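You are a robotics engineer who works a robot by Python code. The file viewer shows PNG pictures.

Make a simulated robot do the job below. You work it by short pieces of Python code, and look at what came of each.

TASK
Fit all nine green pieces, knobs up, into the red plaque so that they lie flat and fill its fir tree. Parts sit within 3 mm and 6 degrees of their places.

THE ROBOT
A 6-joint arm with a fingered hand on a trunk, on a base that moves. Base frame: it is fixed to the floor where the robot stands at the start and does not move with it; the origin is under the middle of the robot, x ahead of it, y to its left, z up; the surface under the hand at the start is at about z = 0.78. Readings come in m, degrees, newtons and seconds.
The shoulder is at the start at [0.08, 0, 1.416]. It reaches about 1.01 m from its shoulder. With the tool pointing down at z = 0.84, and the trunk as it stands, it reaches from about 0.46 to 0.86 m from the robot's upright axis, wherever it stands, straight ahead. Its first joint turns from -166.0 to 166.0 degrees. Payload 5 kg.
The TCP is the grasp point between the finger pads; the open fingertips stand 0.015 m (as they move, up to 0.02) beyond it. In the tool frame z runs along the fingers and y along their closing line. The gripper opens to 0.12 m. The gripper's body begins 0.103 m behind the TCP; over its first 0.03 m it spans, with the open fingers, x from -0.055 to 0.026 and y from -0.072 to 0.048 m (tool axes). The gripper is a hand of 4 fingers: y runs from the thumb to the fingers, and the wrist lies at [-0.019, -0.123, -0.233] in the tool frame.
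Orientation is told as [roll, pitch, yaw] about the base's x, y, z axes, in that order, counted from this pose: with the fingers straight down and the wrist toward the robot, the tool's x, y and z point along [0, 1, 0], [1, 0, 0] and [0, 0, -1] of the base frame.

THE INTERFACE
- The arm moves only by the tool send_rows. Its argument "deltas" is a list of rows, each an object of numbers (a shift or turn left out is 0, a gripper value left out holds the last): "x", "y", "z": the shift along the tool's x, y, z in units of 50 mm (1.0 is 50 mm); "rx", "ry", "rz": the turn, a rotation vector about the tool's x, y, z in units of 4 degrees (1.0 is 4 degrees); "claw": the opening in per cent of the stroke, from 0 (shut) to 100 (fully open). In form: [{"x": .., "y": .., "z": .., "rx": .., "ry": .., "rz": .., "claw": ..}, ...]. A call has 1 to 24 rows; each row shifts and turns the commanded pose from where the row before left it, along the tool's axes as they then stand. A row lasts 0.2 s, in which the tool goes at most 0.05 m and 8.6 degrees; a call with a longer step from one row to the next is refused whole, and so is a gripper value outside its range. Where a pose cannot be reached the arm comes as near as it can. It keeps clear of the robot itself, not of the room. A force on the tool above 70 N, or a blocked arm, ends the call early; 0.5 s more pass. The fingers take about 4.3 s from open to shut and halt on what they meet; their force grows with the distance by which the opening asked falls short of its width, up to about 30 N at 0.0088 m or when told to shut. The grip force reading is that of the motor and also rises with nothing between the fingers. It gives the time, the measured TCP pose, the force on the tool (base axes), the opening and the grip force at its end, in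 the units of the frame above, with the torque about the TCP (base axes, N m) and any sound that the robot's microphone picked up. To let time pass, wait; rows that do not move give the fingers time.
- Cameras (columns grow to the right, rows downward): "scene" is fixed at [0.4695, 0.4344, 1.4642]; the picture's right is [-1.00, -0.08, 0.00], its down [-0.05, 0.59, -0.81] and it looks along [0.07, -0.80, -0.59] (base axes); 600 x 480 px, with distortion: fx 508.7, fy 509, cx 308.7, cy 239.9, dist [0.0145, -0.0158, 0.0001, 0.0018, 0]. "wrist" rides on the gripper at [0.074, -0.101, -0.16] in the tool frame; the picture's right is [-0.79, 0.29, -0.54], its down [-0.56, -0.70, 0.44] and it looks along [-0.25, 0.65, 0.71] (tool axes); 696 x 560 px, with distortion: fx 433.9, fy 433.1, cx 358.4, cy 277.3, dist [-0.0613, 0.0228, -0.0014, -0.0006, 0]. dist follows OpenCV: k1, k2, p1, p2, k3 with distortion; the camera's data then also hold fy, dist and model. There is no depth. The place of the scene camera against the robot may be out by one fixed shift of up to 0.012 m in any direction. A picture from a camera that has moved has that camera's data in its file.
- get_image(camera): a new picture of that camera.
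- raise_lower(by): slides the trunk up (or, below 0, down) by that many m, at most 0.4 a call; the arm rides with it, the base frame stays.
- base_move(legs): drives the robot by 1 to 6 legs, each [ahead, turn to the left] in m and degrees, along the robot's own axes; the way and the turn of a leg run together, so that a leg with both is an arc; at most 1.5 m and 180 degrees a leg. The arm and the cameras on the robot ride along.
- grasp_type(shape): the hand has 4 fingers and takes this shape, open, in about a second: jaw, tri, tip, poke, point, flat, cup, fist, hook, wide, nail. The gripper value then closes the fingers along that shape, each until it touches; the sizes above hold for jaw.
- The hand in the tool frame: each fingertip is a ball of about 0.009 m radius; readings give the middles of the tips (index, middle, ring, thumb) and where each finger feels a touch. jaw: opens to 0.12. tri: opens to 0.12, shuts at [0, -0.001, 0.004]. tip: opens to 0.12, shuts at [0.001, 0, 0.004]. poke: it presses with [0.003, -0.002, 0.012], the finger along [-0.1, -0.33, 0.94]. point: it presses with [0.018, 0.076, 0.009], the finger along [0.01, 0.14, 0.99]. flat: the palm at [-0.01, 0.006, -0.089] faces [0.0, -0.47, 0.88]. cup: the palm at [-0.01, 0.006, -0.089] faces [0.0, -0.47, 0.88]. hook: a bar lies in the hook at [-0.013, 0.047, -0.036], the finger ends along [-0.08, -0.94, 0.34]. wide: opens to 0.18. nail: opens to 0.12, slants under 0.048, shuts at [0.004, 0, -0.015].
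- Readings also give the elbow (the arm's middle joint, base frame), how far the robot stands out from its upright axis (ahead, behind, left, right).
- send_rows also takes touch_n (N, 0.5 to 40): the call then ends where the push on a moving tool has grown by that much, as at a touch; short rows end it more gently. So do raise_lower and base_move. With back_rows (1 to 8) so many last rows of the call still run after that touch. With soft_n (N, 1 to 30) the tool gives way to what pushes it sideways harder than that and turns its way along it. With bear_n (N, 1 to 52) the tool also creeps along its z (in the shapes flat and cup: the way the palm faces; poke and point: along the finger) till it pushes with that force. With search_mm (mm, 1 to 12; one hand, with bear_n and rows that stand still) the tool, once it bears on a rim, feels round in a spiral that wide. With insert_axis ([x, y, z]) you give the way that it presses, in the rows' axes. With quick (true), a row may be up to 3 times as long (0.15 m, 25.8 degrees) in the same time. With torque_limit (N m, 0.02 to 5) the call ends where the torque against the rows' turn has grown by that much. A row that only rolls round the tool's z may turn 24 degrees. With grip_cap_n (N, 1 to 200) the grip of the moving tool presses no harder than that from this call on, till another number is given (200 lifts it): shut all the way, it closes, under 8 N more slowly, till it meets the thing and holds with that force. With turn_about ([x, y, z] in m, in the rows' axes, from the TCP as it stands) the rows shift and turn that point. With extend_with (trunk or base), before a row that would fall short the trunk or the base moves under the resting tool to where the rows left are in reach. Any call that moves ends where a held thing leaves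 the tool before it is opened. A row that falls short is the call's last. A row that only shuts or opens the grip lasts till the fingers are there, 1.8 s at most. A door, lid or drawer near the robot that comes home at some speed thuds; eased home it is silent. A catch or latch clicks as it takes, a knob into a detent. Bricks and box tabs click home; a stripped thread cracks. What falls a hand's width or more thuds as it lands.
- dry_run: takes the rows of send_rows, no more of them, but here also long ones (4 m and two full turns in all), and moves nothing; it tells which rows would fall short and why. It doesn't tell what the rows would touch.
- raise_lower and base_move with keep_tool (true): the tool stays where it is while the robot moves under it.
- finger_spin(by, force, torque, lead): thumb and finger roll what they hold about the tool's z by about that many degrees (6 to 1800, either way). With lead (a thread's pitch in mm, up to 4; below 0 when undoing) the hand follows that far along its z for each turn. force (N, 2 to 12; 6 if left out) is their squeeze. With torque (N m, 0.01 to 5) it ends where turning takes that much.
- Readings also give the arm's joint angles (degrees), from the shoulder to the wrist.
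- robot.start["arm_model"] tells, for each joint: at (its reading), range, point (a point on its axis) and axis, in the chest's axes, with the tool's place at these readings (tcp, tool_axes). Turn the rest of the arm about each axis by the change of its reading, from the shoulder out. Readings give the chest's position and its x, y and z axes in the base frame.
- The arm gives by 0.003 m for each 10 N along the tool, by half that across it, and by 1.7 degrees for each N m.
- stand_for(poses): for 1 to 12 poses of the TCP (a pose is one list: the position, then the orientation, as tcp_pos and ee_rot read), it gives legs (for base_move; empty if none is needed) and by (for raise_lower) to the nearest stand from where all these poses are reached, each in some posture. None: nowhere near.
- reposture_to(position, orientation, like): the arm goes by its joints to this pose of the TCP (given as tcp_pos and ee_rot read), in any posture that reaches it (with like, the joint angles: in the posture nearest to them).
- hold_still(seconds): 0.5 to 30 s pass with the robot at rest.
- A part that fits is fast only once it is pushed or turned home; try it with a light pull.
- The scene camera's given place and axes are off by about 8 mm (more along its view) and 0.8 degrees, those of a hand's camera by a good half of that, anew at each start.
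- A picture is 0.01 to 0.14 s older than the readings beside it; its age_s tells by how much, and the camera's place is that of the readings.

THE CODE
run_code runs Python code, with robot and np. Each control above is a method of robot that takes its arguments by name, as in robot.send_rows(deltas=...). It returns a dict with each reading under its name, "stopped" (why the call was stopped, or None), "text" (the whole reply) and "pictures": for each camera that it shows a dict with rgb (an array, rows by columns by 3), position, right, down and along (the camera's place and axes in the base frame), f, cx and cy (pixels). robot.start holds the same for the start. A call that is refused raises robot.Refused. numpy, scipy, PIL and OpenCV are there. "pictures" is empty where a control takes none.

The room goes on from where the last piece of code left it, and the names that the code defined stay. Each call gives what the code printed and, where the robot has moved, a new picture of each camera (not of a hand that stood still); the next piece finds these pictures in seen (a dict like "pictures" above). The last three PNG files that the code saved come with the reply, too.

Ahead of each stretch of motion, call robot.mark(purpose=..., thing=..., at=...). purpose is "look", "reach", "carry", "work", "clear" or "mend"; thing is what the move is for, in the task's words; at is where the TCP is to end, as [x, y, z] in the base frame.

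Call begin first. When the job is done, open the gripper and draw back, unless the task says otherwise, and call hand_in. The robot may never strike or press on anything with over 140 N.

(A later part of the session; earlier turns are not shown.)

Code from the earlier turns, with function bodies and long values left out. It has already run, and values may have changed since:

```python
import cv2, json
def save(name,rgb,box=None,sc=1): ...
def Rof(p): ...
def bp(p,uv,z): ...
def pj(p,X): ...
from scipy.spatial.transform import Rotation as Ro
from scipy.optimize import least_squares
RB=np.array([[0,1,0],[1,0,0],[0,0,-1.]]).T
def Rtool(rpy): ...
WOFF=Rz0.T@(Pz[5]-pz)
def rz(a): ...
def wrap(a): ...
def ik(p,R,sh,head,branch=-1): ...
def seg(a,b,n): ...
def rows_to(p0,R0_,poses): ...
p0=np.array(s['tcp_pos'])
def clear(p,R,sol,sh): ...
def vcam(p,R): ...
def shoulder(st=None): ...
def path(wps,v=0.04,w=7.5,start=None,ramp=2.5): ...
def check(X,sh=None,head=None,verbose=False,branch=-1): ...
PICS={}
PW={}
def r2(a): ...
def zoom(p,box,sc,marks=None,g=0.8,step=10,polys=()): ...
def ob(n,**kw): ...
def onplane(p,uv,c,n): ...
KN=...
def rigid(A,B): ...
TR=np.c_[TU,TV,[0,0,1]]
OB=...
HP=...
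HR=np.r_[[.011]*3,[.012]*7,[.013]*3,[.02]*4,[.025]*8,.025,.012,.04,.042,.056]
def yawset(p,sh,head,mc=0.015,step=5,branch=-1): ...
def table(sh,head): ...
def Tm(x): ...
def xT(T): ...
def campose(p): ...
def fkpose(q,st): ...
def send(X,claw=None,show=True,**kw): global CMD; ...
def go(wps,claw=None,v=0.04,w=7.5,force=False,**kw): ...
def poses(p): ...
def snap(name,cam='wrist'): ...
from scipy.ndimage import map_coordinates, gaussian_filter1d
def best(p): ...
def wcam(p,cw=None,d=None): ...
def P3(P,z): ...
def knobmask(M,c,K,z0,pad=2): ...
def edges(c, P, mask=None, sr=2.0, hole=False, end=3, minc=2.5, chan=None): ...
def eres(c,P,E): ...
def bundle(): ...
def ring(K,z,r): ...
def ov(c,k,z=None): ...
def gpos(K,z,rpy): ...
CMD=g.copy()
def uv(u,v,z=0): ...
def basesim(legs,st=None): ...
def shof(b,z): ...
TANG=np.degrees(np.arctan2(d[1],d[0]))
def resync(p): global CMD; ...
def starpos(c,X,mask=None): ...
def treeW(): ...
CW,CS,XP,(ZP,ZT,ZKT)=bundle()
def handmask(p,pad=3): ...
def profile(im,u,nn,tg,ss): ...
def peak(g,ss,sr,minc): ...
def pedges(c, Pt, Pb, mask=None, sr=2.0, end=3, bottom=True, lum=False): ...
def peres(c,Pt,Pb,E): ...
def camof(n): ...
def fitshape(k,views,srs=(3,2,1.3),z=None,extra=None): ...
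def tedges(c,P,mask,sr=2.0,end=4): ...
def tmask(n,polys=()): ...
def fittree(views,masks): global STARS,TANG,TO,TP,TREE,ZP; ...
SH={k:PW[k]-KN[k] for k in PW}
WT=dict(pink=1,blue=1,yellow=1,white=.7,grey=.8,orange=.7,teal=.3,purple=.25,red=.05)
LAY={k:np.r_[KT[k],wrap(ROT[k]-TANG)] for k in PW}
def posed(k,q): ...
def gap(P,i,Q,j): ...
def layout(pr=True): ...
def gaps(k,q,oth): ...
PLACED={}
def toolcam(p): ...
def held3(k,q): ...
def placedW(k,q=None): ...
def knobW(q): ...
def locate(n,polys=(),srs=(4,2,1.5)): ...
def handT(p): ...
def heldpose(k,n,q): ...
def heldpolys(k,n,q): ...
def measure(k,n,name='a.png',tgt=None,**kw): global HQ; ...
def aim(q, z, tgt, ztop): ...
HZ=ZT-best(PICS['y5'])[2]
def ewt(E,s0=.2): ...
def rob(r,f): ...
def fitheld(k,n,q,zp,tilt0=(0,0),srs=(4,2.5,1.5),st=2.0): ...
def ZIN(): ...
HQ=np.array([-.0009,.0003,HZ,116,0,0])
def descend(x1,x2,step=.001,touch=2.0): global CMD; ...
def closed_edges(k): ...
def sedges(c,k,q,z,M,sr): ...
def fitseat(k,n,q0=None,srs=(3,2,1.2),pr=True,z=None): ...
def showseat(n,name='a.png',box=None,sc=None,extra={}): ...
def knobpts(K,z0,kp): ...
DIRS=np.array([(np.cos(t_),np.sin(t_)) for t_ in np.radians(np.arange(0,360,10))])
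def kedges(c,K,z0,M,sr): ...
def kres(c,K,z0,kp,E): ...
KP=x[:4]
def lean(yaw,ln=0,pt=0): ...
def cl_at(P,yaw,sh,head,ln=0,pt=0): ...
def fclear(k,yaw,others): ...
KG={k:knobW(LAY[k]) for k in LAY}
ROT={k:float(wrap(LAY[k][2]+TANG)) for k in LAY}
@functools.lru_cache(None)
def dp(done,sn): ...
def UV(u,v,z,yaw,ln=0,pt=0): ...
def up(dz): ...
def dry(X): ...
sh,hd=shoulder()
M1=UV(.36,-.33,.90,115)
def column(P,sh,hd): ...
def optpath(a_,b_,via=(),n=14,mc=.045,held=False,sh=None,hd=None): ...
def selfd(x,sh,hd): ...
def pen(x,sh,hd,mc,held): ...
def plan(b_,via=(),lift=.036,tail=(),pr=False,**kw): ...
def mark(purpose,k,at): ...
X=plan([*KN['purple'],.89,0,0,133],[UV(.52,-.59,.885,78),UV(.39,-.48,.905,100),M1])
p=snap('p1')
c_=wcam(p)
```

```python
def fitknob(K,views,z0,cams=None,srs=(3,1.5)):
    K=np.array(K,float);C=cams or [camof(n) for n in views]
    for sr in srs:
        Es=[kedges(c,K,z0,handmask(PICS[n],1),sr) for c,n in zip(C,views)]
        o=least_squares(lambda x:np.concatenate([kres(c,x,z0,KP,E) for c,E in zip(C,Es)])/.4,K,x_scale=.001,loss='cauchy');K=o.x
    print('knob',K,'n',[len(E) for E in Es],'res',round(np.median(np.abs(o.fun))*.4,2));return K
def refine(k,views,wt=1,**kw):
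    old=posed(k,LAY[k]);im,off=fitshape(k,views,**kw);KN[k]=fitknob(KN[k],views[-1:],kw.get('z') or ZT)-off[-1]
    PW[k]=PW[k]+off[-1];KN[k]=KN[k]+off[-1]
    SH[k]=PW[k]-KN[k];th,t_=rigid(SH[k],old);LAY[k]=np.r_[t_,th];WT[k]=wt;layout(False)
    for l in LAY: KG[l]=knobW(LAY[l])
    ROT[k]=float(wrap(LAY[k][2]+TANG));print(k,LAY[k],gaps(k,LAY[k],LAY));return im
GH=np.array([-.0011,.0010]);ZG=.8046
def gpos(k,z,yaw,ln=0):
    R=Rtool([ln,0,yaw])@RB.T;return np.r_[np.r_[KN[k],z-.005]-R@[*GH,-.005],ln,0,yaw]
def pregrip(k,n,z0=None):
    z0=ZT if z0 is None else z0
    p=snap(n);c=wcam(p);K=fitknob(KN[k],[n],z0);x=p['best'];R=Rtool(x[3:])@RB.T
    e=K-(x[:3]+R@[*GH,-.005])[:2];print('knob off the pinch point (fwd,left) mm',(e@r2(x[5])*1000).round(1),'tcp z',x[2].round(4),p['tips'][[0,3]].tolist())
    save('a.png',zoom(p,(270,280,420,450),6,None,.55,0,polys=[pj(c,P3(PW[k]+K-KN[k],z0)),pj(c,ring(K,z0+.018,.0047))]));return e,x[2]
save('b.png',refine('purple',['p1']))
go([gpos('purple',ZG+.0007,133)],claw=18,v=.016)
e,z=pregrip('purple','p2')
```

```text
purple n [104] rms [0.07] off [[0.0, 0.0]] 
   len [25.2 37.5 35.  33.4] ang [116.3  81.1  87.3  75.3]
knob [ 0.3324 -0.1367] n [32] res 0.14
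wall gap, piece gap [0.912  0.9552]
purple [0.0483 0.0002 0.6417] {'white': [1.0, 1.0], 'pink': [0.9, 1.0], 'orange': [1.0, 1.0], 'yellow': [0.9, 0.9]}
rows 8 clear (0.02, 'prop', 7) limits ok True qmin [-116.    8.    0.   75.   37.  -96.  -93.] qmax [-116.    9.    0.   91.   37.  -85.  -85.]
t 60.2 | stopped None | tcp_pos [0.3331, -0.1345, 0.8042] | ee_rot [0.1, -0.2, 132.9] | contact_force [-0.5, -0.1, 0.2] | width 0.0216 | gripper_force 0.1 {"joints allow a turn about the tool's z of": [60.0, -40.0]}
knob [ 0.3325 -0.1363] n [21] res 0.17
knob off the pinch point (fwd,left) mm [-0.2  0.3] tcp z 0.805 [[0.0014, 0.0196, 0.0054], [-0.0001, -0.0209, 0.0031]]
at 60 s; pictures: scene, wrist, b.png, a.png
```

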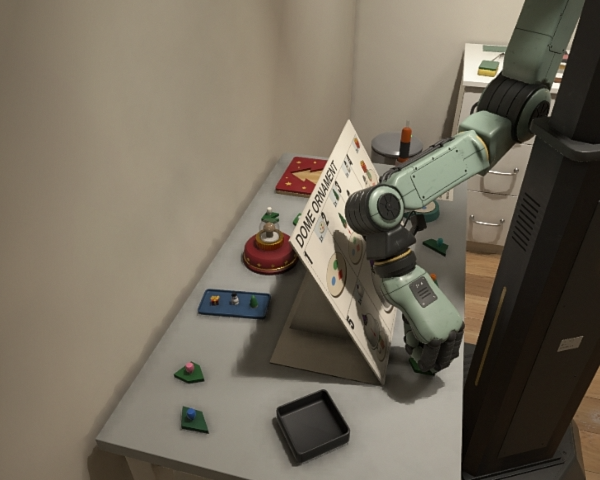

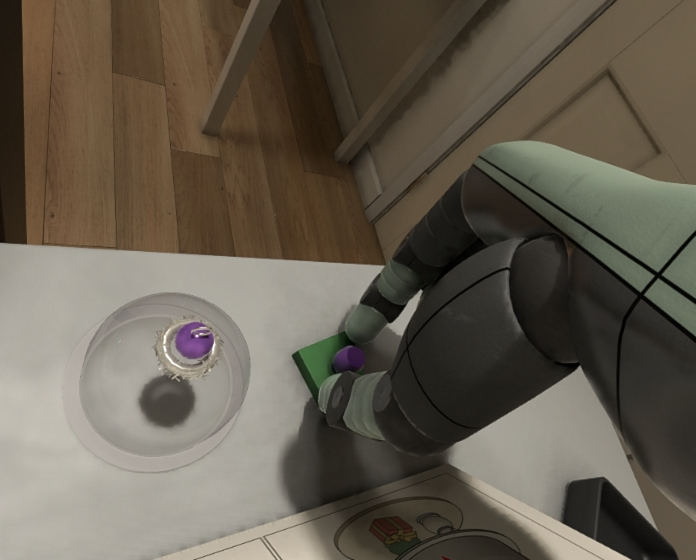

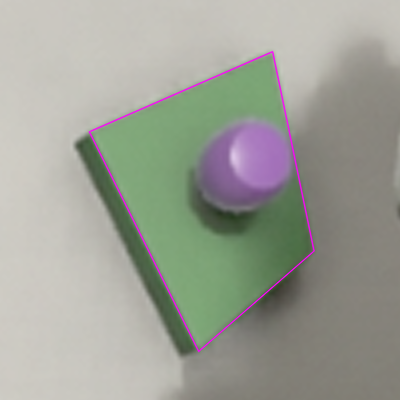

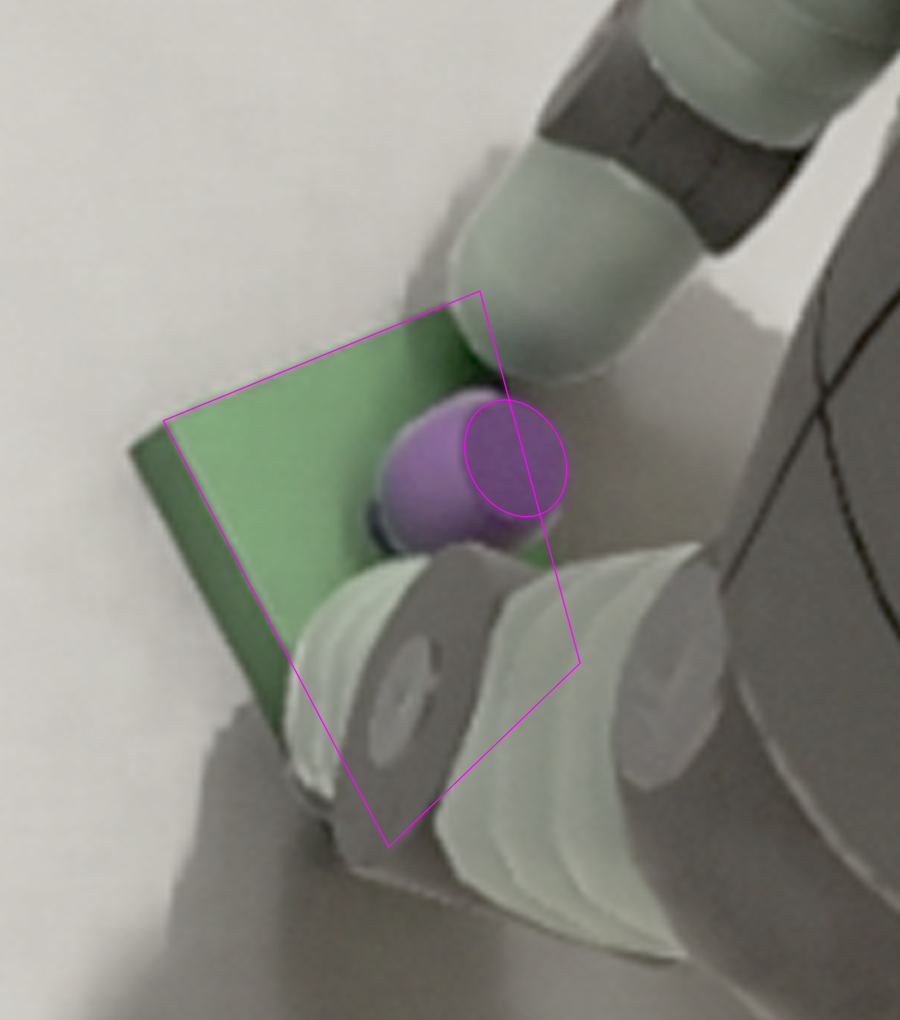

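```python
def fitheld(k,n,q,zp,tilt0=(0,0),srs=(4,2.5,1.5),st=2.0,bottom=True):
    p=PICS[n];c=toolcam(p);q=np.array(q,float);KPT=knobpts([0,0],0,KP);M0=handmask(p,2)
    for sr in srs:
        Pt,Pb,R=held3(k,q);u=pj(c,KPT@R.T+q[:3]);M=M0.copy();hull=cv2.convexHull(np.vstack([u,pj(c,ring([0,0],0,.006)@R.T+q[:3])]).round().astype(np.int32));cv2.fillPoly(M,[hull],1);cv2.polylines(M,[hull],True,1,5)
        E=pedges(c,Pt,Pb,M,sr,bottom=bottom);w=ewt(E);ck=dict(c,position=(c['position']-q[:3])@R);ck['right'],ck['down'],ck['along']=Rof(c)@R
        EK=kedges(ck,[0,0],0,handmask(p,0),min(sr,2.5))
        def res(x):
            Pt,Pb,R=held3(k,x);kc=x[:3]+R@[0,0,.012]
            rk=(pj(c,KPT@R.T+x[:3])@DIRS[EK[:,0].astype(int)].T).max(0)-EK[:,1]
            return np.r_[rob(peres(c,Pt,Pb,E),sr/3)*w,rob(rk,1)/1.2,(kc[2]-.012-zp)/.0003,(x[4:]-tilt0)/st,(kc[:2]-GH)/.001]
        q=least_squares(res,q,x_scale=[.001]*3+[1]*3).x
    Pt,Pb,R=held3(k,q);r_=peres(c,Pt,Pb,E)/E[:,4]
    print('held',(q*([1000]*3+[1]*3)).round(2),'knobpts',len(EK),{(int(i),l):(int(m_.sum()),round(float(np.median(r_[m_])),2)) for i,l in set(map(tuple,E[:,[0,3]].tolist())) for m_ in [(E[:,0]==i)&(E[:,3]==l)]})
    return q
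def heldpolys(k,n,q):
    c=toolcam(PICS[n]);Pt,Pb,R=held3(k,q);return [pj(c,Pt),pj(c,Pb),pj(c,ring([0,0],.0182,.0047)@R.T+q[:3])]
def grip(k,n,e,z,cap=6,z0=None):
    global HZ,HQ
    z0=ZT if z0 is None else z0
    x=CMD.copy();x[:2]+=e;x[2]+=ZG+z0-ZT-z
    r=send([x,x],claw=[None,0],grip_cap_n=cap) if np.abs(x-CMD).max()>.0005 else send([CMD],claw=0,grip_cap_n=cap)
    p=snap(n);b=best(p);HZ=z0-b[2];print(p['tips'][[0,3]].tolist(),HZ)
    HQ=fitheld(k,n,[*GH,HZ,-b[5],0,0],HZ,srs=(6,4,2.5,1.5),st=.7)
    save('a.png',zoom(p,(270,280,420,450),6,None,.55,0,polys=heldpolys(k,n,HQ)))
grip('purple','p3',e,z)
```

```text
t 61.5 | stopped None | tcp_pos [0.3327, -0.1346, 0.8039] | ee_rot [0.1, -0.2, 132.9] | contact_force [0.4, -0.4, 0.0] | width 0.0061 | gripper_force 6.0 {'mean force': [-0.08, 0.16, 0.32], 'touch': [[0.0015, 0.0036, 0.0052], None, None, [0.0006, -0.0077, 0.0044]], "joints allow a turn about the tool's z of": [60.0, -40.0]}
[[0.0018, 0.0107, 0.0049], [0.0, -0.0163, 0.0026]] -0.017969558443668654
held [  -2.4     0.86  -17.94 -130.1     0.46    0.58] knobpts 5 {(1, 0.0): (24, 0.13), (1, 1.0): (38, -0.65), (2, 0.0): (21, -0.01), (0, 0.0): (2, -0.1)}
at 61 s; pictures: scene, wrist, a.png
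```

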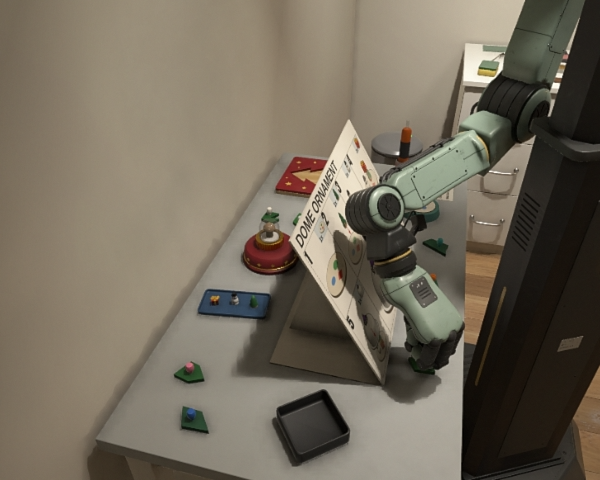

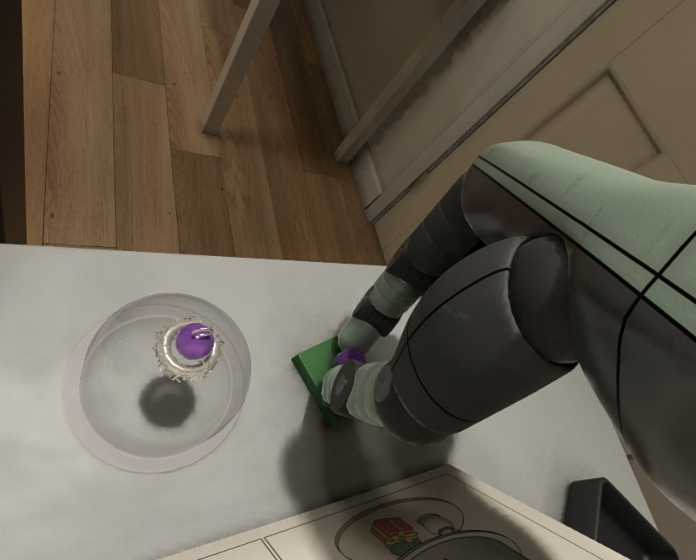

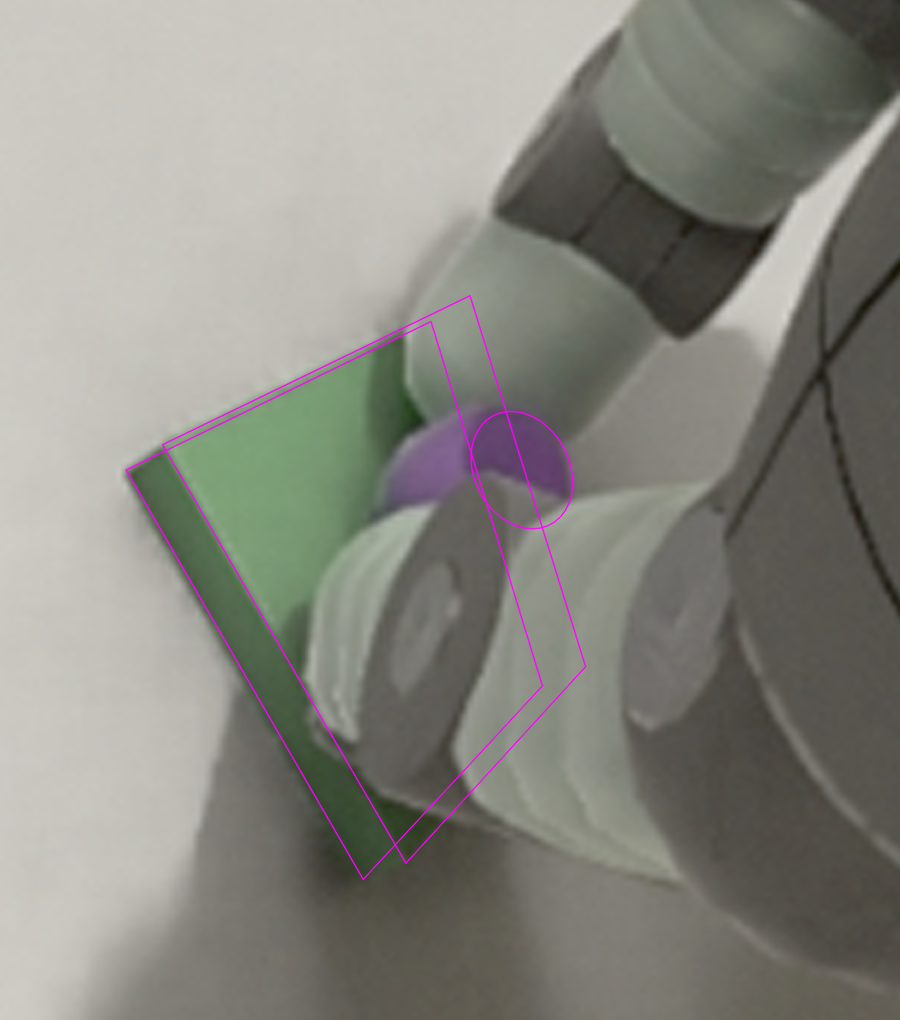

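```python
TH=.007
def ZIN(): return ZP+.001
PLACED['yellow']=fitseat('yellow','y14')
GH=np.array([-.0016,.001])
def over(k,dz,ln=0):
    yaw=wrap(LAY[k][2]+TANG-HQ[3]);R=Rtool([ln,0,yaw])@RB.T
    return np.r_[np.r_[KG[k],ZP+TH+dz]-R@HQ[:3],ln,0,yaw]
print(over('purple',.024))
X=plan(over('purple',.036),[M1,UV(.39,-.48,.905,100),UV(.52,-.59,.885,100)],tail=[over('purple',.022)])
mark('carry','purple',over('purple',-.006))
send(X);p=snap('p4');poses(p);q,z=measure('purple','p4',srs=(6,4,2.5,1.5));PLACED['yellow']=fitseat('yellow','p4')
```

```text
seat yellow [ 0.07 -0.39 -0.33] sd [0.08 0.12 0.3 ] {0: (48, -0.03), 1: (8, -0.1), 3: (10, -0.04)} 
     {'w10': [0.8, 1.1]}
[  0.5177  -0.7326   0.8443   0.       0.     120.091 ]
rows 25 clear (0.022, 'dome', 0) limits ok True qmin [-116.  -23.    0.   46.    6. -114. -152.] qmax [-39.  32.   0. 129.  37. -86. -88.]
every row is in reach
clr [21, 22, 24, 33, 50, 52, 53, 54, 56, 57, 56, 54, 48, 43, 49, 43, 40, 41, 54, 60, 80, 82, 46, 24, 24] cam 0.055
t 64.6 | stopped None | tcp_pos [0.3193, -0.4746, 0.911] | ee_rot [-4.6, 24.0, 130.0] | contact_force [-0.2, 0.6, 0.4] | width 0.0046 | gripper_force 6.3 {'touch': [[0.0018, 0.0036, 0.0046], None, None, [0.001, -0.0079, 0.0038]], "joints allow a turn about the tool's z of": [80.0, -10.0]}
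t 67.5 | stopped None | tcp_pos [0.5177, -0.7318, 0.8431] | ee_rot [0.2, -0.2, 120.1] | contact_force [-0.1, -0.6, 0.2] | width 0.0044 | gripper_force 5.9 {'touch': [[0.0021, 0.0029, 0.0047], None, None, [0.0012, -0.0101, 0.0052]], "joints allow a turn about the tool's z of": [310.0, -20.0]}
 cmd [  0.5177  -0.7326   0.8423   0.       0.     120.091 ] 
 tcp [  0.5177  -0.7318   0.8431   0.2     -0.2    120.1   ] 
 cam [  0.5166  -0.7333   0.8442   0.1671  -0.3298 120.1185] 
 fk  [  0.5173  -0.7312   0.844    0.0673  -0.1964 120.1598]
held [  -4.04   -0.17  -17.83 -129.51   -1.97    4.14] knobpts 4 {(1, 0.0): (26, -0.01), (1, 1.0): (38, -0.48), (2, 0.0): (20, -0.19), (0, 0.0): (3, -0.48)}
loc [ 0.87 -1.17 -2.86  0.92  0.68 -0.65] stars 1 {2: -0.12, 3: 0.28, 4: 0.12, 5: 0.37, 6: 0.32, 7: -0.0, 8: 0.89, 9: -0.09, 10: 0.03}
piece-target (mm,mm,deg) [2.09 0.59 0.52] underside over rim mm 22.58 tilt 4.4 
 gaps {'yellow': [3.3, 2.7]}
seat yellow [-0.26 -0.05 -0.66] sd [0.09 0.09 0.29] {0: (40, 0.16), 1: (22, 0.18), 2: (13, 0.76), 3: (31, 0.14)} 
     {'w10': [0.3, 0.9]}
at 67 s; pictures: scene, wrist, a.png
```

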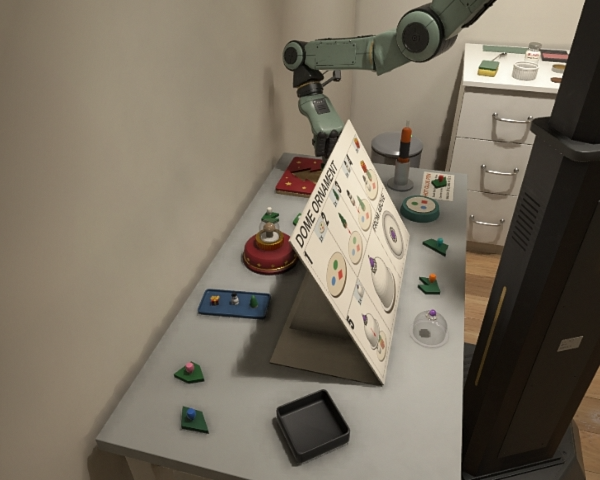

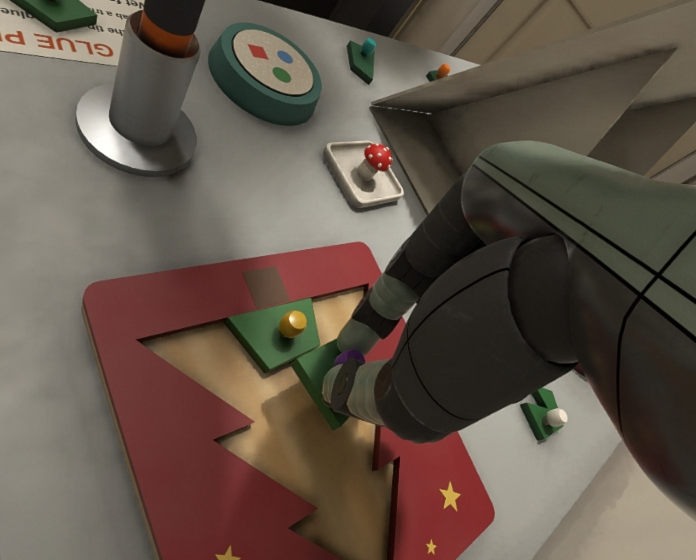

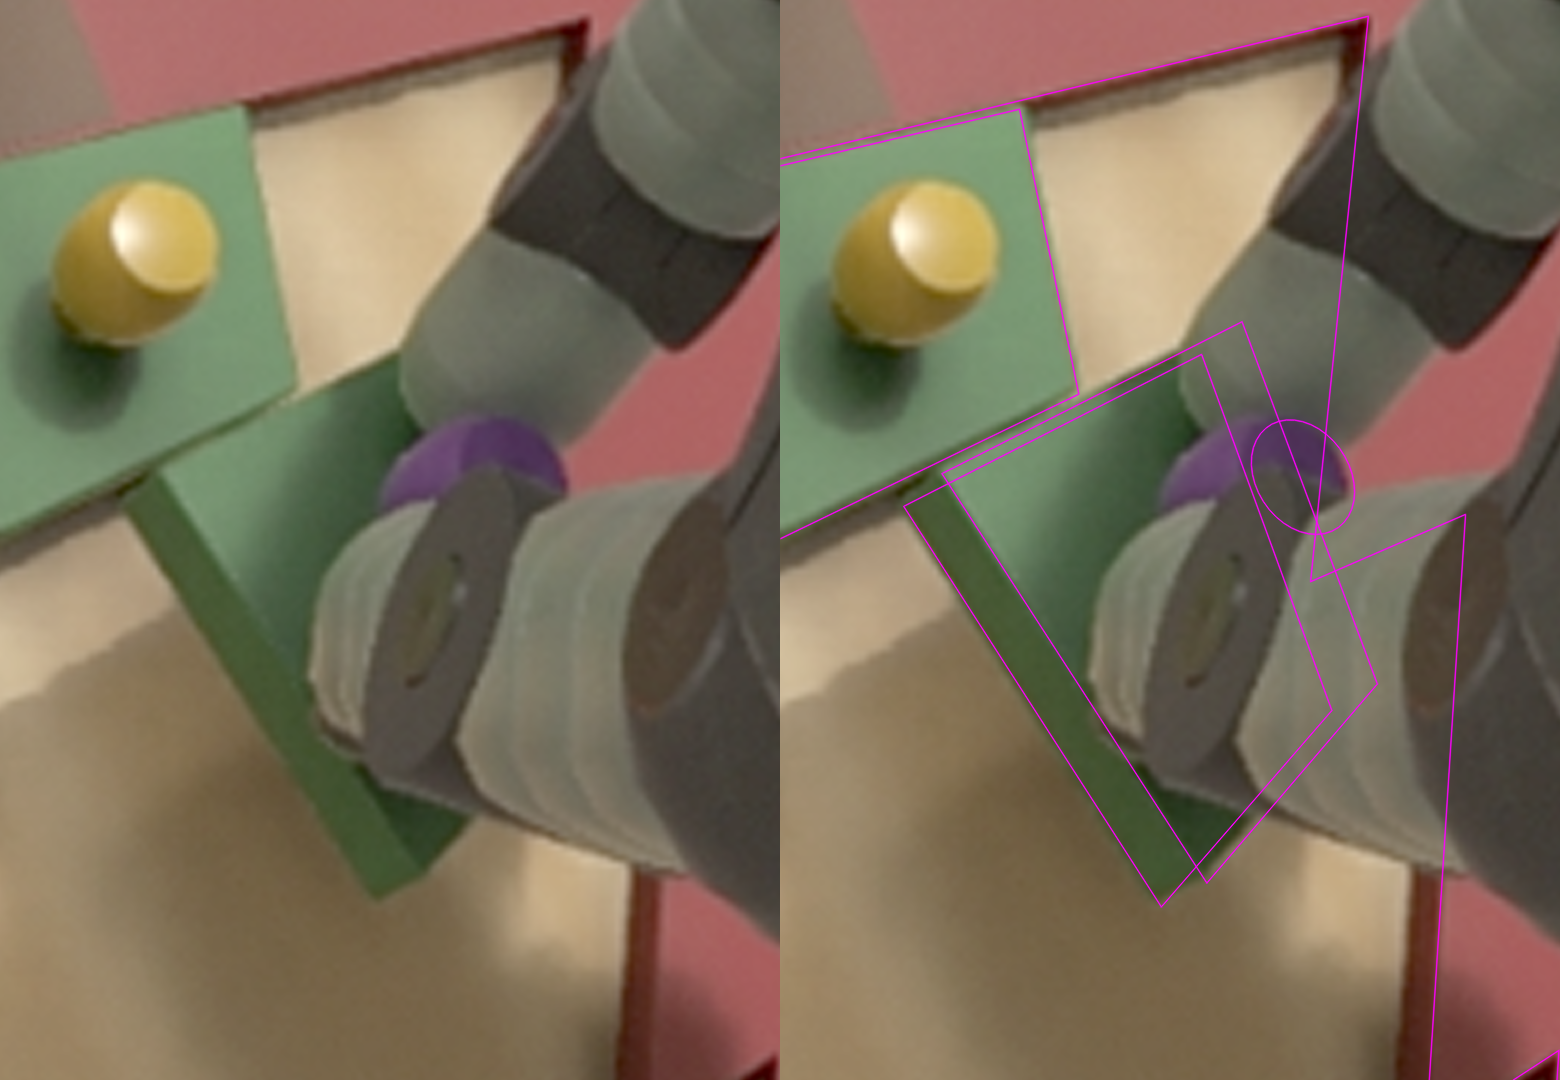

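```python
_hm=handmask
def handmask(p,pad=3):
    if p['tips'][0,1]-p['tips'][3,1]>.031: return _hm(p,pad)
    M=np.zeros((560,696),np.uint8)
    for q_ in ([(321,392),(322,380),(327,370),(335,364),(343,362),(350,357),(356,359),(364,361),(388,358),(405,300),(470,137),(696,165),(696,530),(576,372),(490,438),(430,450),(400,444),(380,427),(350,416),(333,411),(330,407),(323,402)],[(337,338),(339,327),(351,311),(372,272),(470,160),(480,260),(402,313),(385,338),(378,338),(368,352),(362,348),(352,345),(341,350)]):
        q_=np.array(q_,np.int32);cv2.fillPoly(M,[q_],1);cv2.polylines(M,[q_],True,1,2*pad+3)
    return M
def fitheld(k,n,q,zp,tilt0=(0,2),srs=(4,2.5,1.5),st=3.0,bottom=True,sz=.001):
    p=PICS[n];c=toolcam(p);q=np.array(q,float);KPT=knobpts([0,0],0,KP);M0=handmask(p,1)
    for sr in srs:
        Pt,Pb,R=held3(k,q);u=pj(c,KPT@R.T+q[:3]);M=M0.copy();hull=cv2.convexHull(np.vstack([u,pj(c,ring([0,0],0,.006)@R.T+q[:3])]).round().astype(np.int32));cv2.fillPoly(M,[hull],1);cv2.polylines(M,[hull],True,1,5)
        E=pedges(c,Pt,Pb,M,sr,bottom=bottom);w=ewt(E);ck=dict(c,position=(c['position']-q[:3])@R);ck['right'],ck['down'],ck['along']=Rof(c)@R
        Mk=handmask(p,0);Mk[:356]=0;EK=kedges(ck,[0,0],0,Mk,min(sr+.5,3))
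        def res(x):
            Pt,Pb,R=held3(k,x);kc=x[:3]+R@[0,0,.012]
            rk=(pj(c,KPT@R.T+x[:3])@DIRS[EK[:,0].astype(int)].T).max(0)-EK[:,1]
            return np.r_[rob(peres(c,Pt,Pb,E),sr/3)*w,rob(rk,1)/.9,(kc[2]-.012-zp)/sz,(x[4:]-tilt0)/st,(kc[:2]-GH)/[.0015,.001]]
        o=least_squares(res,q,x_scale=[.001]*3+[1]*3);q=o.x
    Pt,Pb,R=held3(k,q);r_=peres(c,Pt,Pb,E)/E[:,4];sc=np.array([1000]*3+[1]*3)
    print('held',(q*sc).round(2),'sd',(np.sqrt(np.diag(np.linalg.inv(o.jac.T@o.jac)))*sc).round(1),'knobpts',len(EK),{(int(i),l):(int(m_.sum()),round(float(np.median(r_[m_])),2)) for i,l in set(map(tuple,E[:,[0,3]].tolist())) for m_ in [(E[:,0]==i)&(E[:,3]==l)]})
    return q
fitheld('purple','p3',[*GH,HZ,-130,0,0],HZ+.0007)
for n in ('y5','y10'): fitheld('yellow',n,[*GH,HZ,116,0,0],-.0175+.0007)
HZ+=.0007
q,z=measure('purple','p4')
```

```text
held [  -2.56    0.95  -17.7  -130.23    0.69    1.  ] sd [0.3 0.2 0.6 0.5 0.9 0.9] knobpts 16 {(1, 0.0): (23, 0.01), (1, 1.0): (38, -0.02), (2, 0.0): (19, 0.01), (0, 0.0): (2, -0.03)}
held [ -1.75   0.43 -16.05 116.18  -0.31   1.59] sd [0.3 0.2 0.5 0.4 0.7 0.5] knobpts 19 {(0, 1.0): (48, 0.12), (0, 0.0): (31, -0.31), (3, 1.0): (17, -0.36), (3, 0.0): (8, 0.07), (1, 0.0): (8, -0.08)}
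held [ -1.71   0.19 -16.39 114.74  -1.1    3.06] sd [0.3 0.2 0.5 0.3 0.8 0.4] knobpts 18 {(0, 1.0): (47, 0.25), (0, 0.0): (47, -0.12), (3, 1.0): (20, -0.22), (3, 0.0): (13, 0.13), (1, 0.0): (7, -0.03)}
held [  -4.49    0.09  -17.02 -130.2    -3.      4.49] sd [0.3 0.2 0.6 0.5 1.1 1.1] knobpts 15 {(1, 0.0): (23, 0.1), (1, 1.0): (38, -0.38), (2, 0.0): (19, -0.07), (0, 0.0): (3, -0.37)}
loc [ 0.82 -1.28 -2.94  0.92  0.69 -0.66] stars 1 {2: -0.11, 3: 0.29, 4: 0.12, 5: 0.37, 6: 0.32, 7: -0.0, 8: 0.89, 9: -0.08, 10: 0.02}
piece-target (mm,mm,deg) [ 2.18  0.08 -0.12] underside over rim mm 23.38 tilt 5.2 
 gaps {'yellow': [3.5, 3.2]}
at 67 s; pictures: a.png
```

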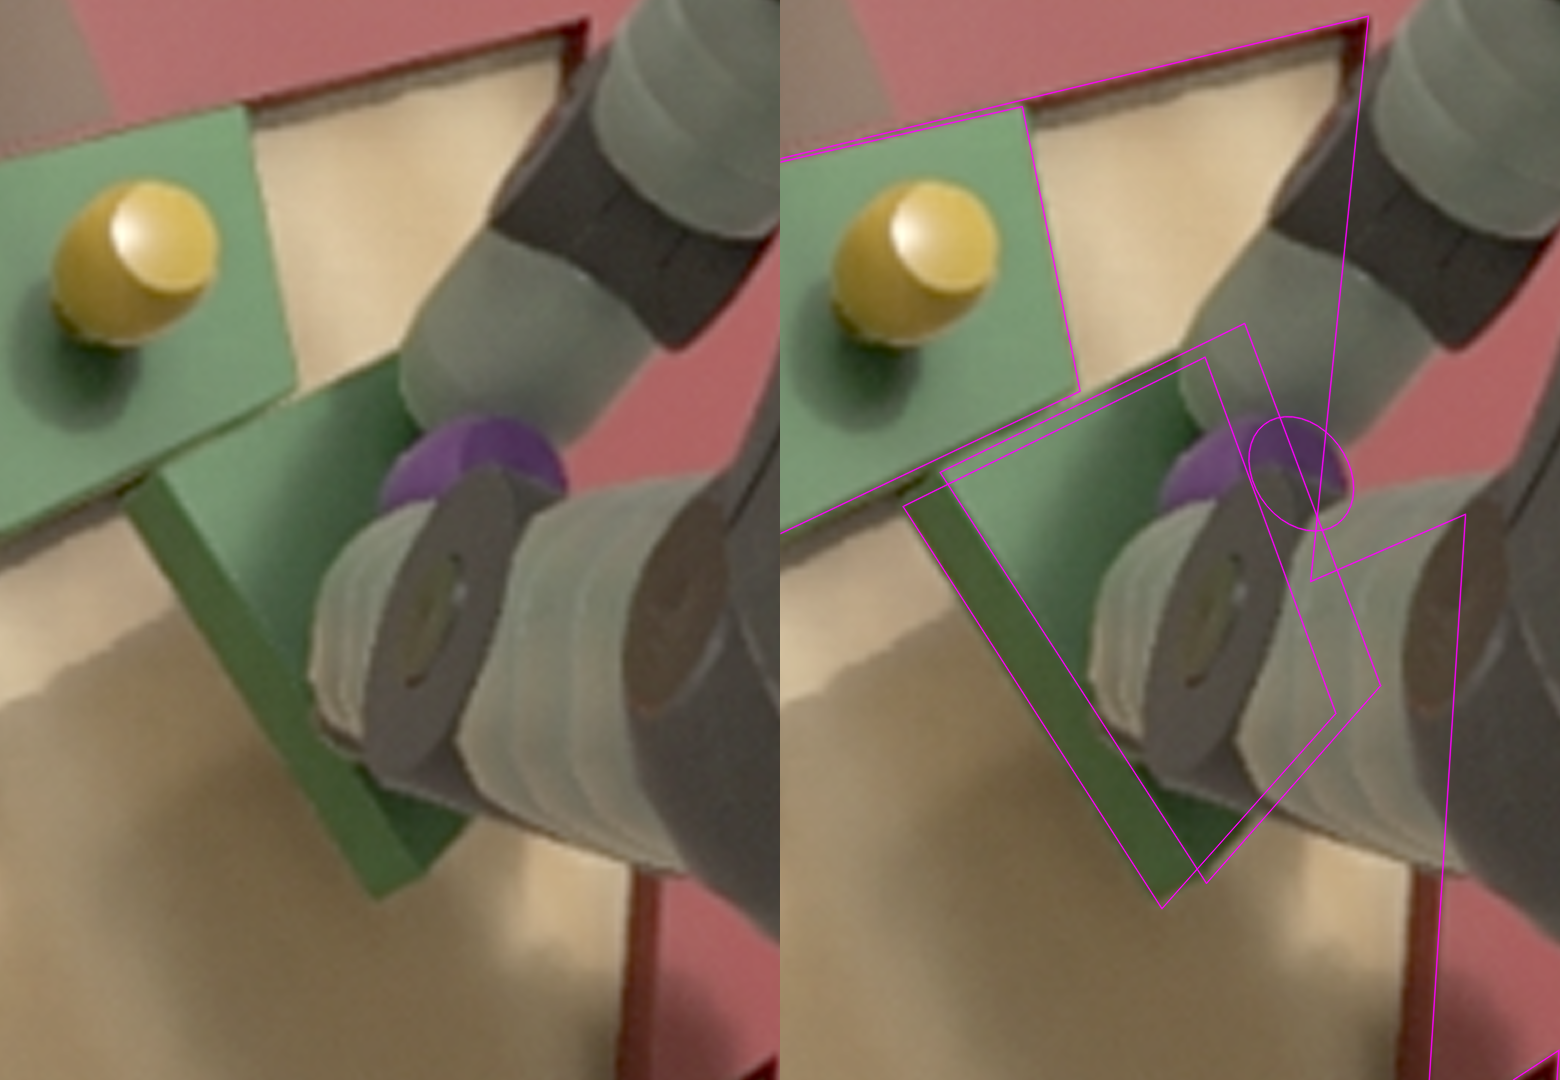

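```python
im=PICS['p4']['rgb'].astype(float);ss=np.arange(-4,4.1,1.)
print(profile(im,np.array([344.5,421]),np.array([.75,.66]),np.array([-.66,.75]),ss).round().T)
print(profile(im,np.array([324,416]),np.array([-.84,.54]),np.array([.54,.84]),ss).round().T)
print(profile(im,np.array([315,320]),np.array([.98,-.19]),np.array([.19,.98]),ss).round().T)
def pedges(c,Pt,Pb,mask=None,sr=2.0,end=2.5,bottom=True,lum=False):
    im=c['rgb'].astype(float);out=[];n=len(Pt);ss=np.arange(-sr-2.5,sr+2.51,.25);top=pj(c,Pt).astype(np.float32);Hh,Ww=im.shape[:2]
    for i in range(n):
        j=(i+1)%n;a,b=top[i],top[j];L=np.linalg.norm(b-a)
        if L<2*end+2 or L>600: continue
        e=Pt[j]-Pt[i];no=np.cross(Pt[i]-Pb[i],e);no/=np.linalg.norm(no);mid=(Pt[i]+Pt[j])/2
        um=pj(c,[mid,mid+no*.001,(Pb[i]+Pb[j])/2]);tg=(b-a)/L;nn=np.array([-tg[1],tg[0]]);nn*=np.sign(nn@(um[1]-um[0]));side=nn@(um[2]-um[0])
        jobs=[(0,'far' if lum else 'sil',1)] if side<.3 else ([(0,'lum',1)] if lum else [(.6,'sil',.4)]) if side<2.2 else [(0,'abs',1)]+([(1,'sil',1)] if bottom else [])
        for lv,mode,wt in jobs:
            A_=Pt[i]*(1-lv)+Pb[i]*lv;B_=Pt[j]*(1-lv)+Pb[j]*lv
            for u in pj(c,A_+(np.arange(end,L-end,2)/L)[:,None]*(B_-A_)):
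                if not(4<u[0]<Ww-5 and 4<u[1]<Hh-5): continue
                if mask is not None and mask[int(round(u[1])),int(round(u[0]))]: continue
                if lv==1 and cv2.pointPolygonTest(top,(float(u[0]+nn[0]*2),float(u[1]+nn[1]*2)),True)>-2: continue
                pr=profile(im,u,nn,tg,ss);g=-gaussian_filter1d(pr@[.299,.587,.114],2.0,order=1)*4
                if mode=='sil':
                    o=peak(-gaussian_filter1d(pr[:,1]-pr[:,0],3.2,order=1)*4,ss,sr+.5,1.5)
                    if o is not None:
                        o2=peak(np.abs(g),ss-o,1.0,4);o=o if o2 is None else o+o2
                else: o=peak(np.abs(g) if mode=='abs' and not lum else g,ss,min(sr,max(side*.45,1)) if mode=='abs' else sr,1.2)
                if o is not None: out.append((i,*(u+o*nn),lv,wt))
    return np.array(out).reshape(-1,5)
q,z=measure('purple','p4',st=5)
```

```text
[[16. 16. 17. 20. 41. 76. 89. 90. 89.]
 [26. 27. 26. 25. 40. 67. 74. 72. 70.]
 [11. 11. 11.  8. 20. 44. 49. 47. 45.]]
[[26. 27. 27. 28. 33. 43. 52. 55. 56.]
 [38. 39. 39. 39. 38. 42. 43. 43. 42.]
 [15. 15. 15. 15. 16. 20. 24. 23. 22.]]
[[ 76.  77.  79.  86. 120. 172. 182. 183. 185.]
 [112. 113. 112. 109. 124. 157. 156. 155. 156.]
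 [ 70.  70.  69.  65.  79. 112. 111. 110. 111.]]
held [  -3.95    0.33  -18.25 -129.11   -0.45    5.48] sd [0.3 0.2 0.6 0.5 0.8 0.8] knobpts 14 {(1, 0.0): (24, 0.12), (1, 1.0): (39, -0.06), (2, 0.0): (19, -0.01), (0, 0.0): (3, 0.05)}
loc [ 0.82 -1.28 -2.94  0.92  0.69 -0.66] stars 1 {2: -0.11, 3: 0.29, 4: 0.12, 5: 0.37, 6: 0.32, 7: -0.0, 8: 0.89, 9: -0.08, 10: 0.02}
piece-target (mm,mm,deg) [1.65 0.34 0.87] underside over rim mm 22.15 tilt 5.3 
 gaps {'yellow': [3.3, 2.4]}
at 67 s; pictures: a.png
```

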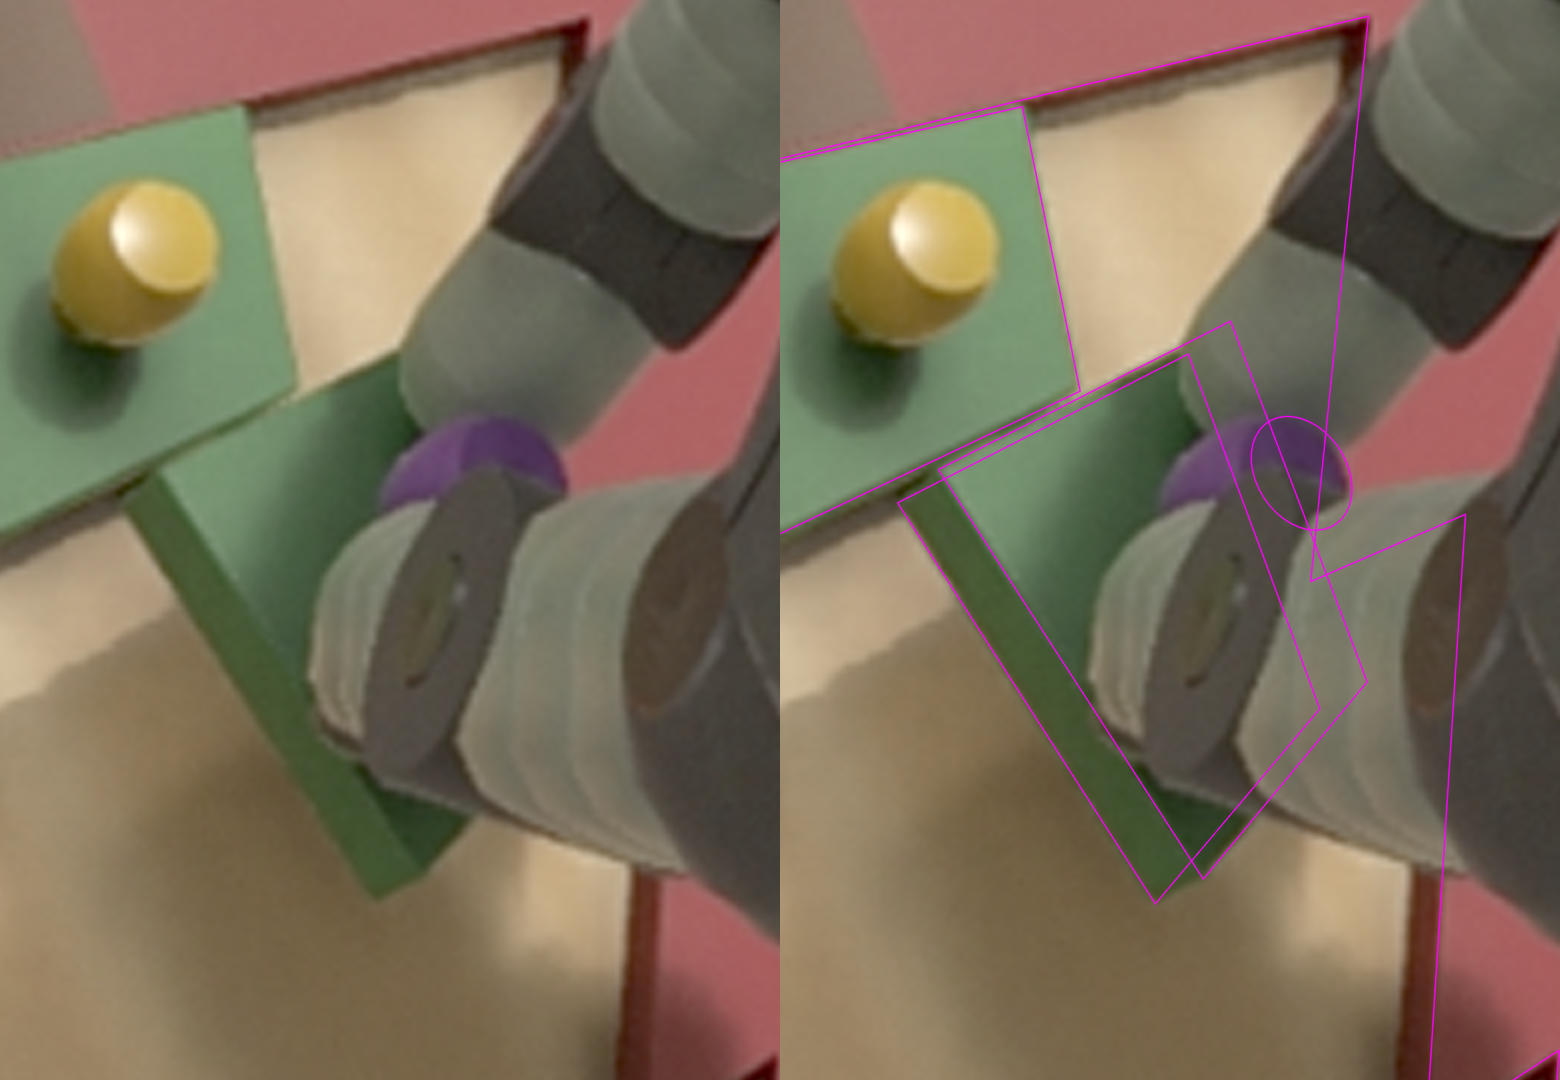

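```python
def aim2(k,n,tgt,ztop,level=1.0):
    Rh,t=handT(PICS[n]);Rp=Rh@held3(k,HQ)[2];Xp=t+Rh@HQ[:3]
    rv=Ro.from_matrix(rz(np.radians(tgt[2]+TANG))@Rp.T).as_rotvec()*[level,level,1];D=Ro.from_rotvec(rv).as_matrix()
    T=Tm(PICS[n]['cmd']);T[:3,:3]=D@T[:3,:3];T[:3,3]+=np.r_[knobW(tgt),ztop]-D@Rh@HQ[:3]-t
    x=xT(T);x[5]=CMD[5]+wrap(x[5]-CMD[5]);return x
PLACED['yellow']=fitseat('yellow','p4')
x=aim2('purple','p4',LAY['purple']+[.0003,0,0],ZIN()+TH+.002,.4);print(x)
go([x],v=.008,w=3)
p=snap('p5');poses(p);q,z=measure('purple','p5',st=5)
```

```text
seat yellow [-0.16  0.11 -0.62] sd [0.09 0.08 0.29] {0: (40, 0.04), 1: (22, -0.13), 2: (14, 1.51), 3: (32, -0.07)} 
     {'w10': [0.4, 1.0]}
[  0.5168  -0.7332   0.8232   0.167   -2.1186 119.2176]
rows 5 clear (0.021, 'wall', 3) limits ok True qmin [ -39.   33.    0.   33.   17. -111. -154.] qmax [ -38.   37.    0.   45.   17. -105. -152.]
t 69.0 | stopped None | tcp_pos [0.5172, -0.7335, 0.824] | ee_rot [0.4, -2.1, 119.1] | contact_force [-0.8, 0.8, -0.2] | width 0.0051 | gripper_force 6.6 {'touch': [[0.0016, 0.0038, 0.0049], None, None, [0.0014, -0.0089, 0.0055]], "joints allow a turn about the tool's z of": [310.0, -20.0]}
 cmd [  0.5168  -0.7332   0.8232   0.167   -2.1186 119.2176] 
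 tcp [  0.5172  -0.7335   0.824    0.4     -2.1    119.1   ] 
 cam [  0.5171  -0.7355   0.8241   0.3776  -2.147  119.0293] 
 fk  [  0.5164  -0.7324   0.8252   0.3886  -2.1053 119.0742]
held [  -3.4     0.72  -18.61 -131.61    0.38    7.42] sd [0.3 0.2 0.6 1.  1.2 1. ] knobpts 16 {(1, 0.0): (25, 0.13), (1, 1.0): (39, -0.12), (2, 0.0): (11, 0.32), (0, 0.0): (3, 0.15)}
loc [ 0.11 -0.56 -5.06  0.28  0.67 -0.09] stars 1 {0: -0.49, 2: -0.03, 3: 0.25, 4: 0.16, 5: 0.45, 6: 0.04, 7: -0.04, 8: 0.82, 9: -0.09, 10: 0.0}
piece-target (mm,mm,deg) [-0.33 -0.72 -2.78] underside over rim mm 3.02 tilt 5.4 
 gaps {'yellow': [0.1, 1.4]}
at 69 s; pictures: scene, wrist, a.png
```

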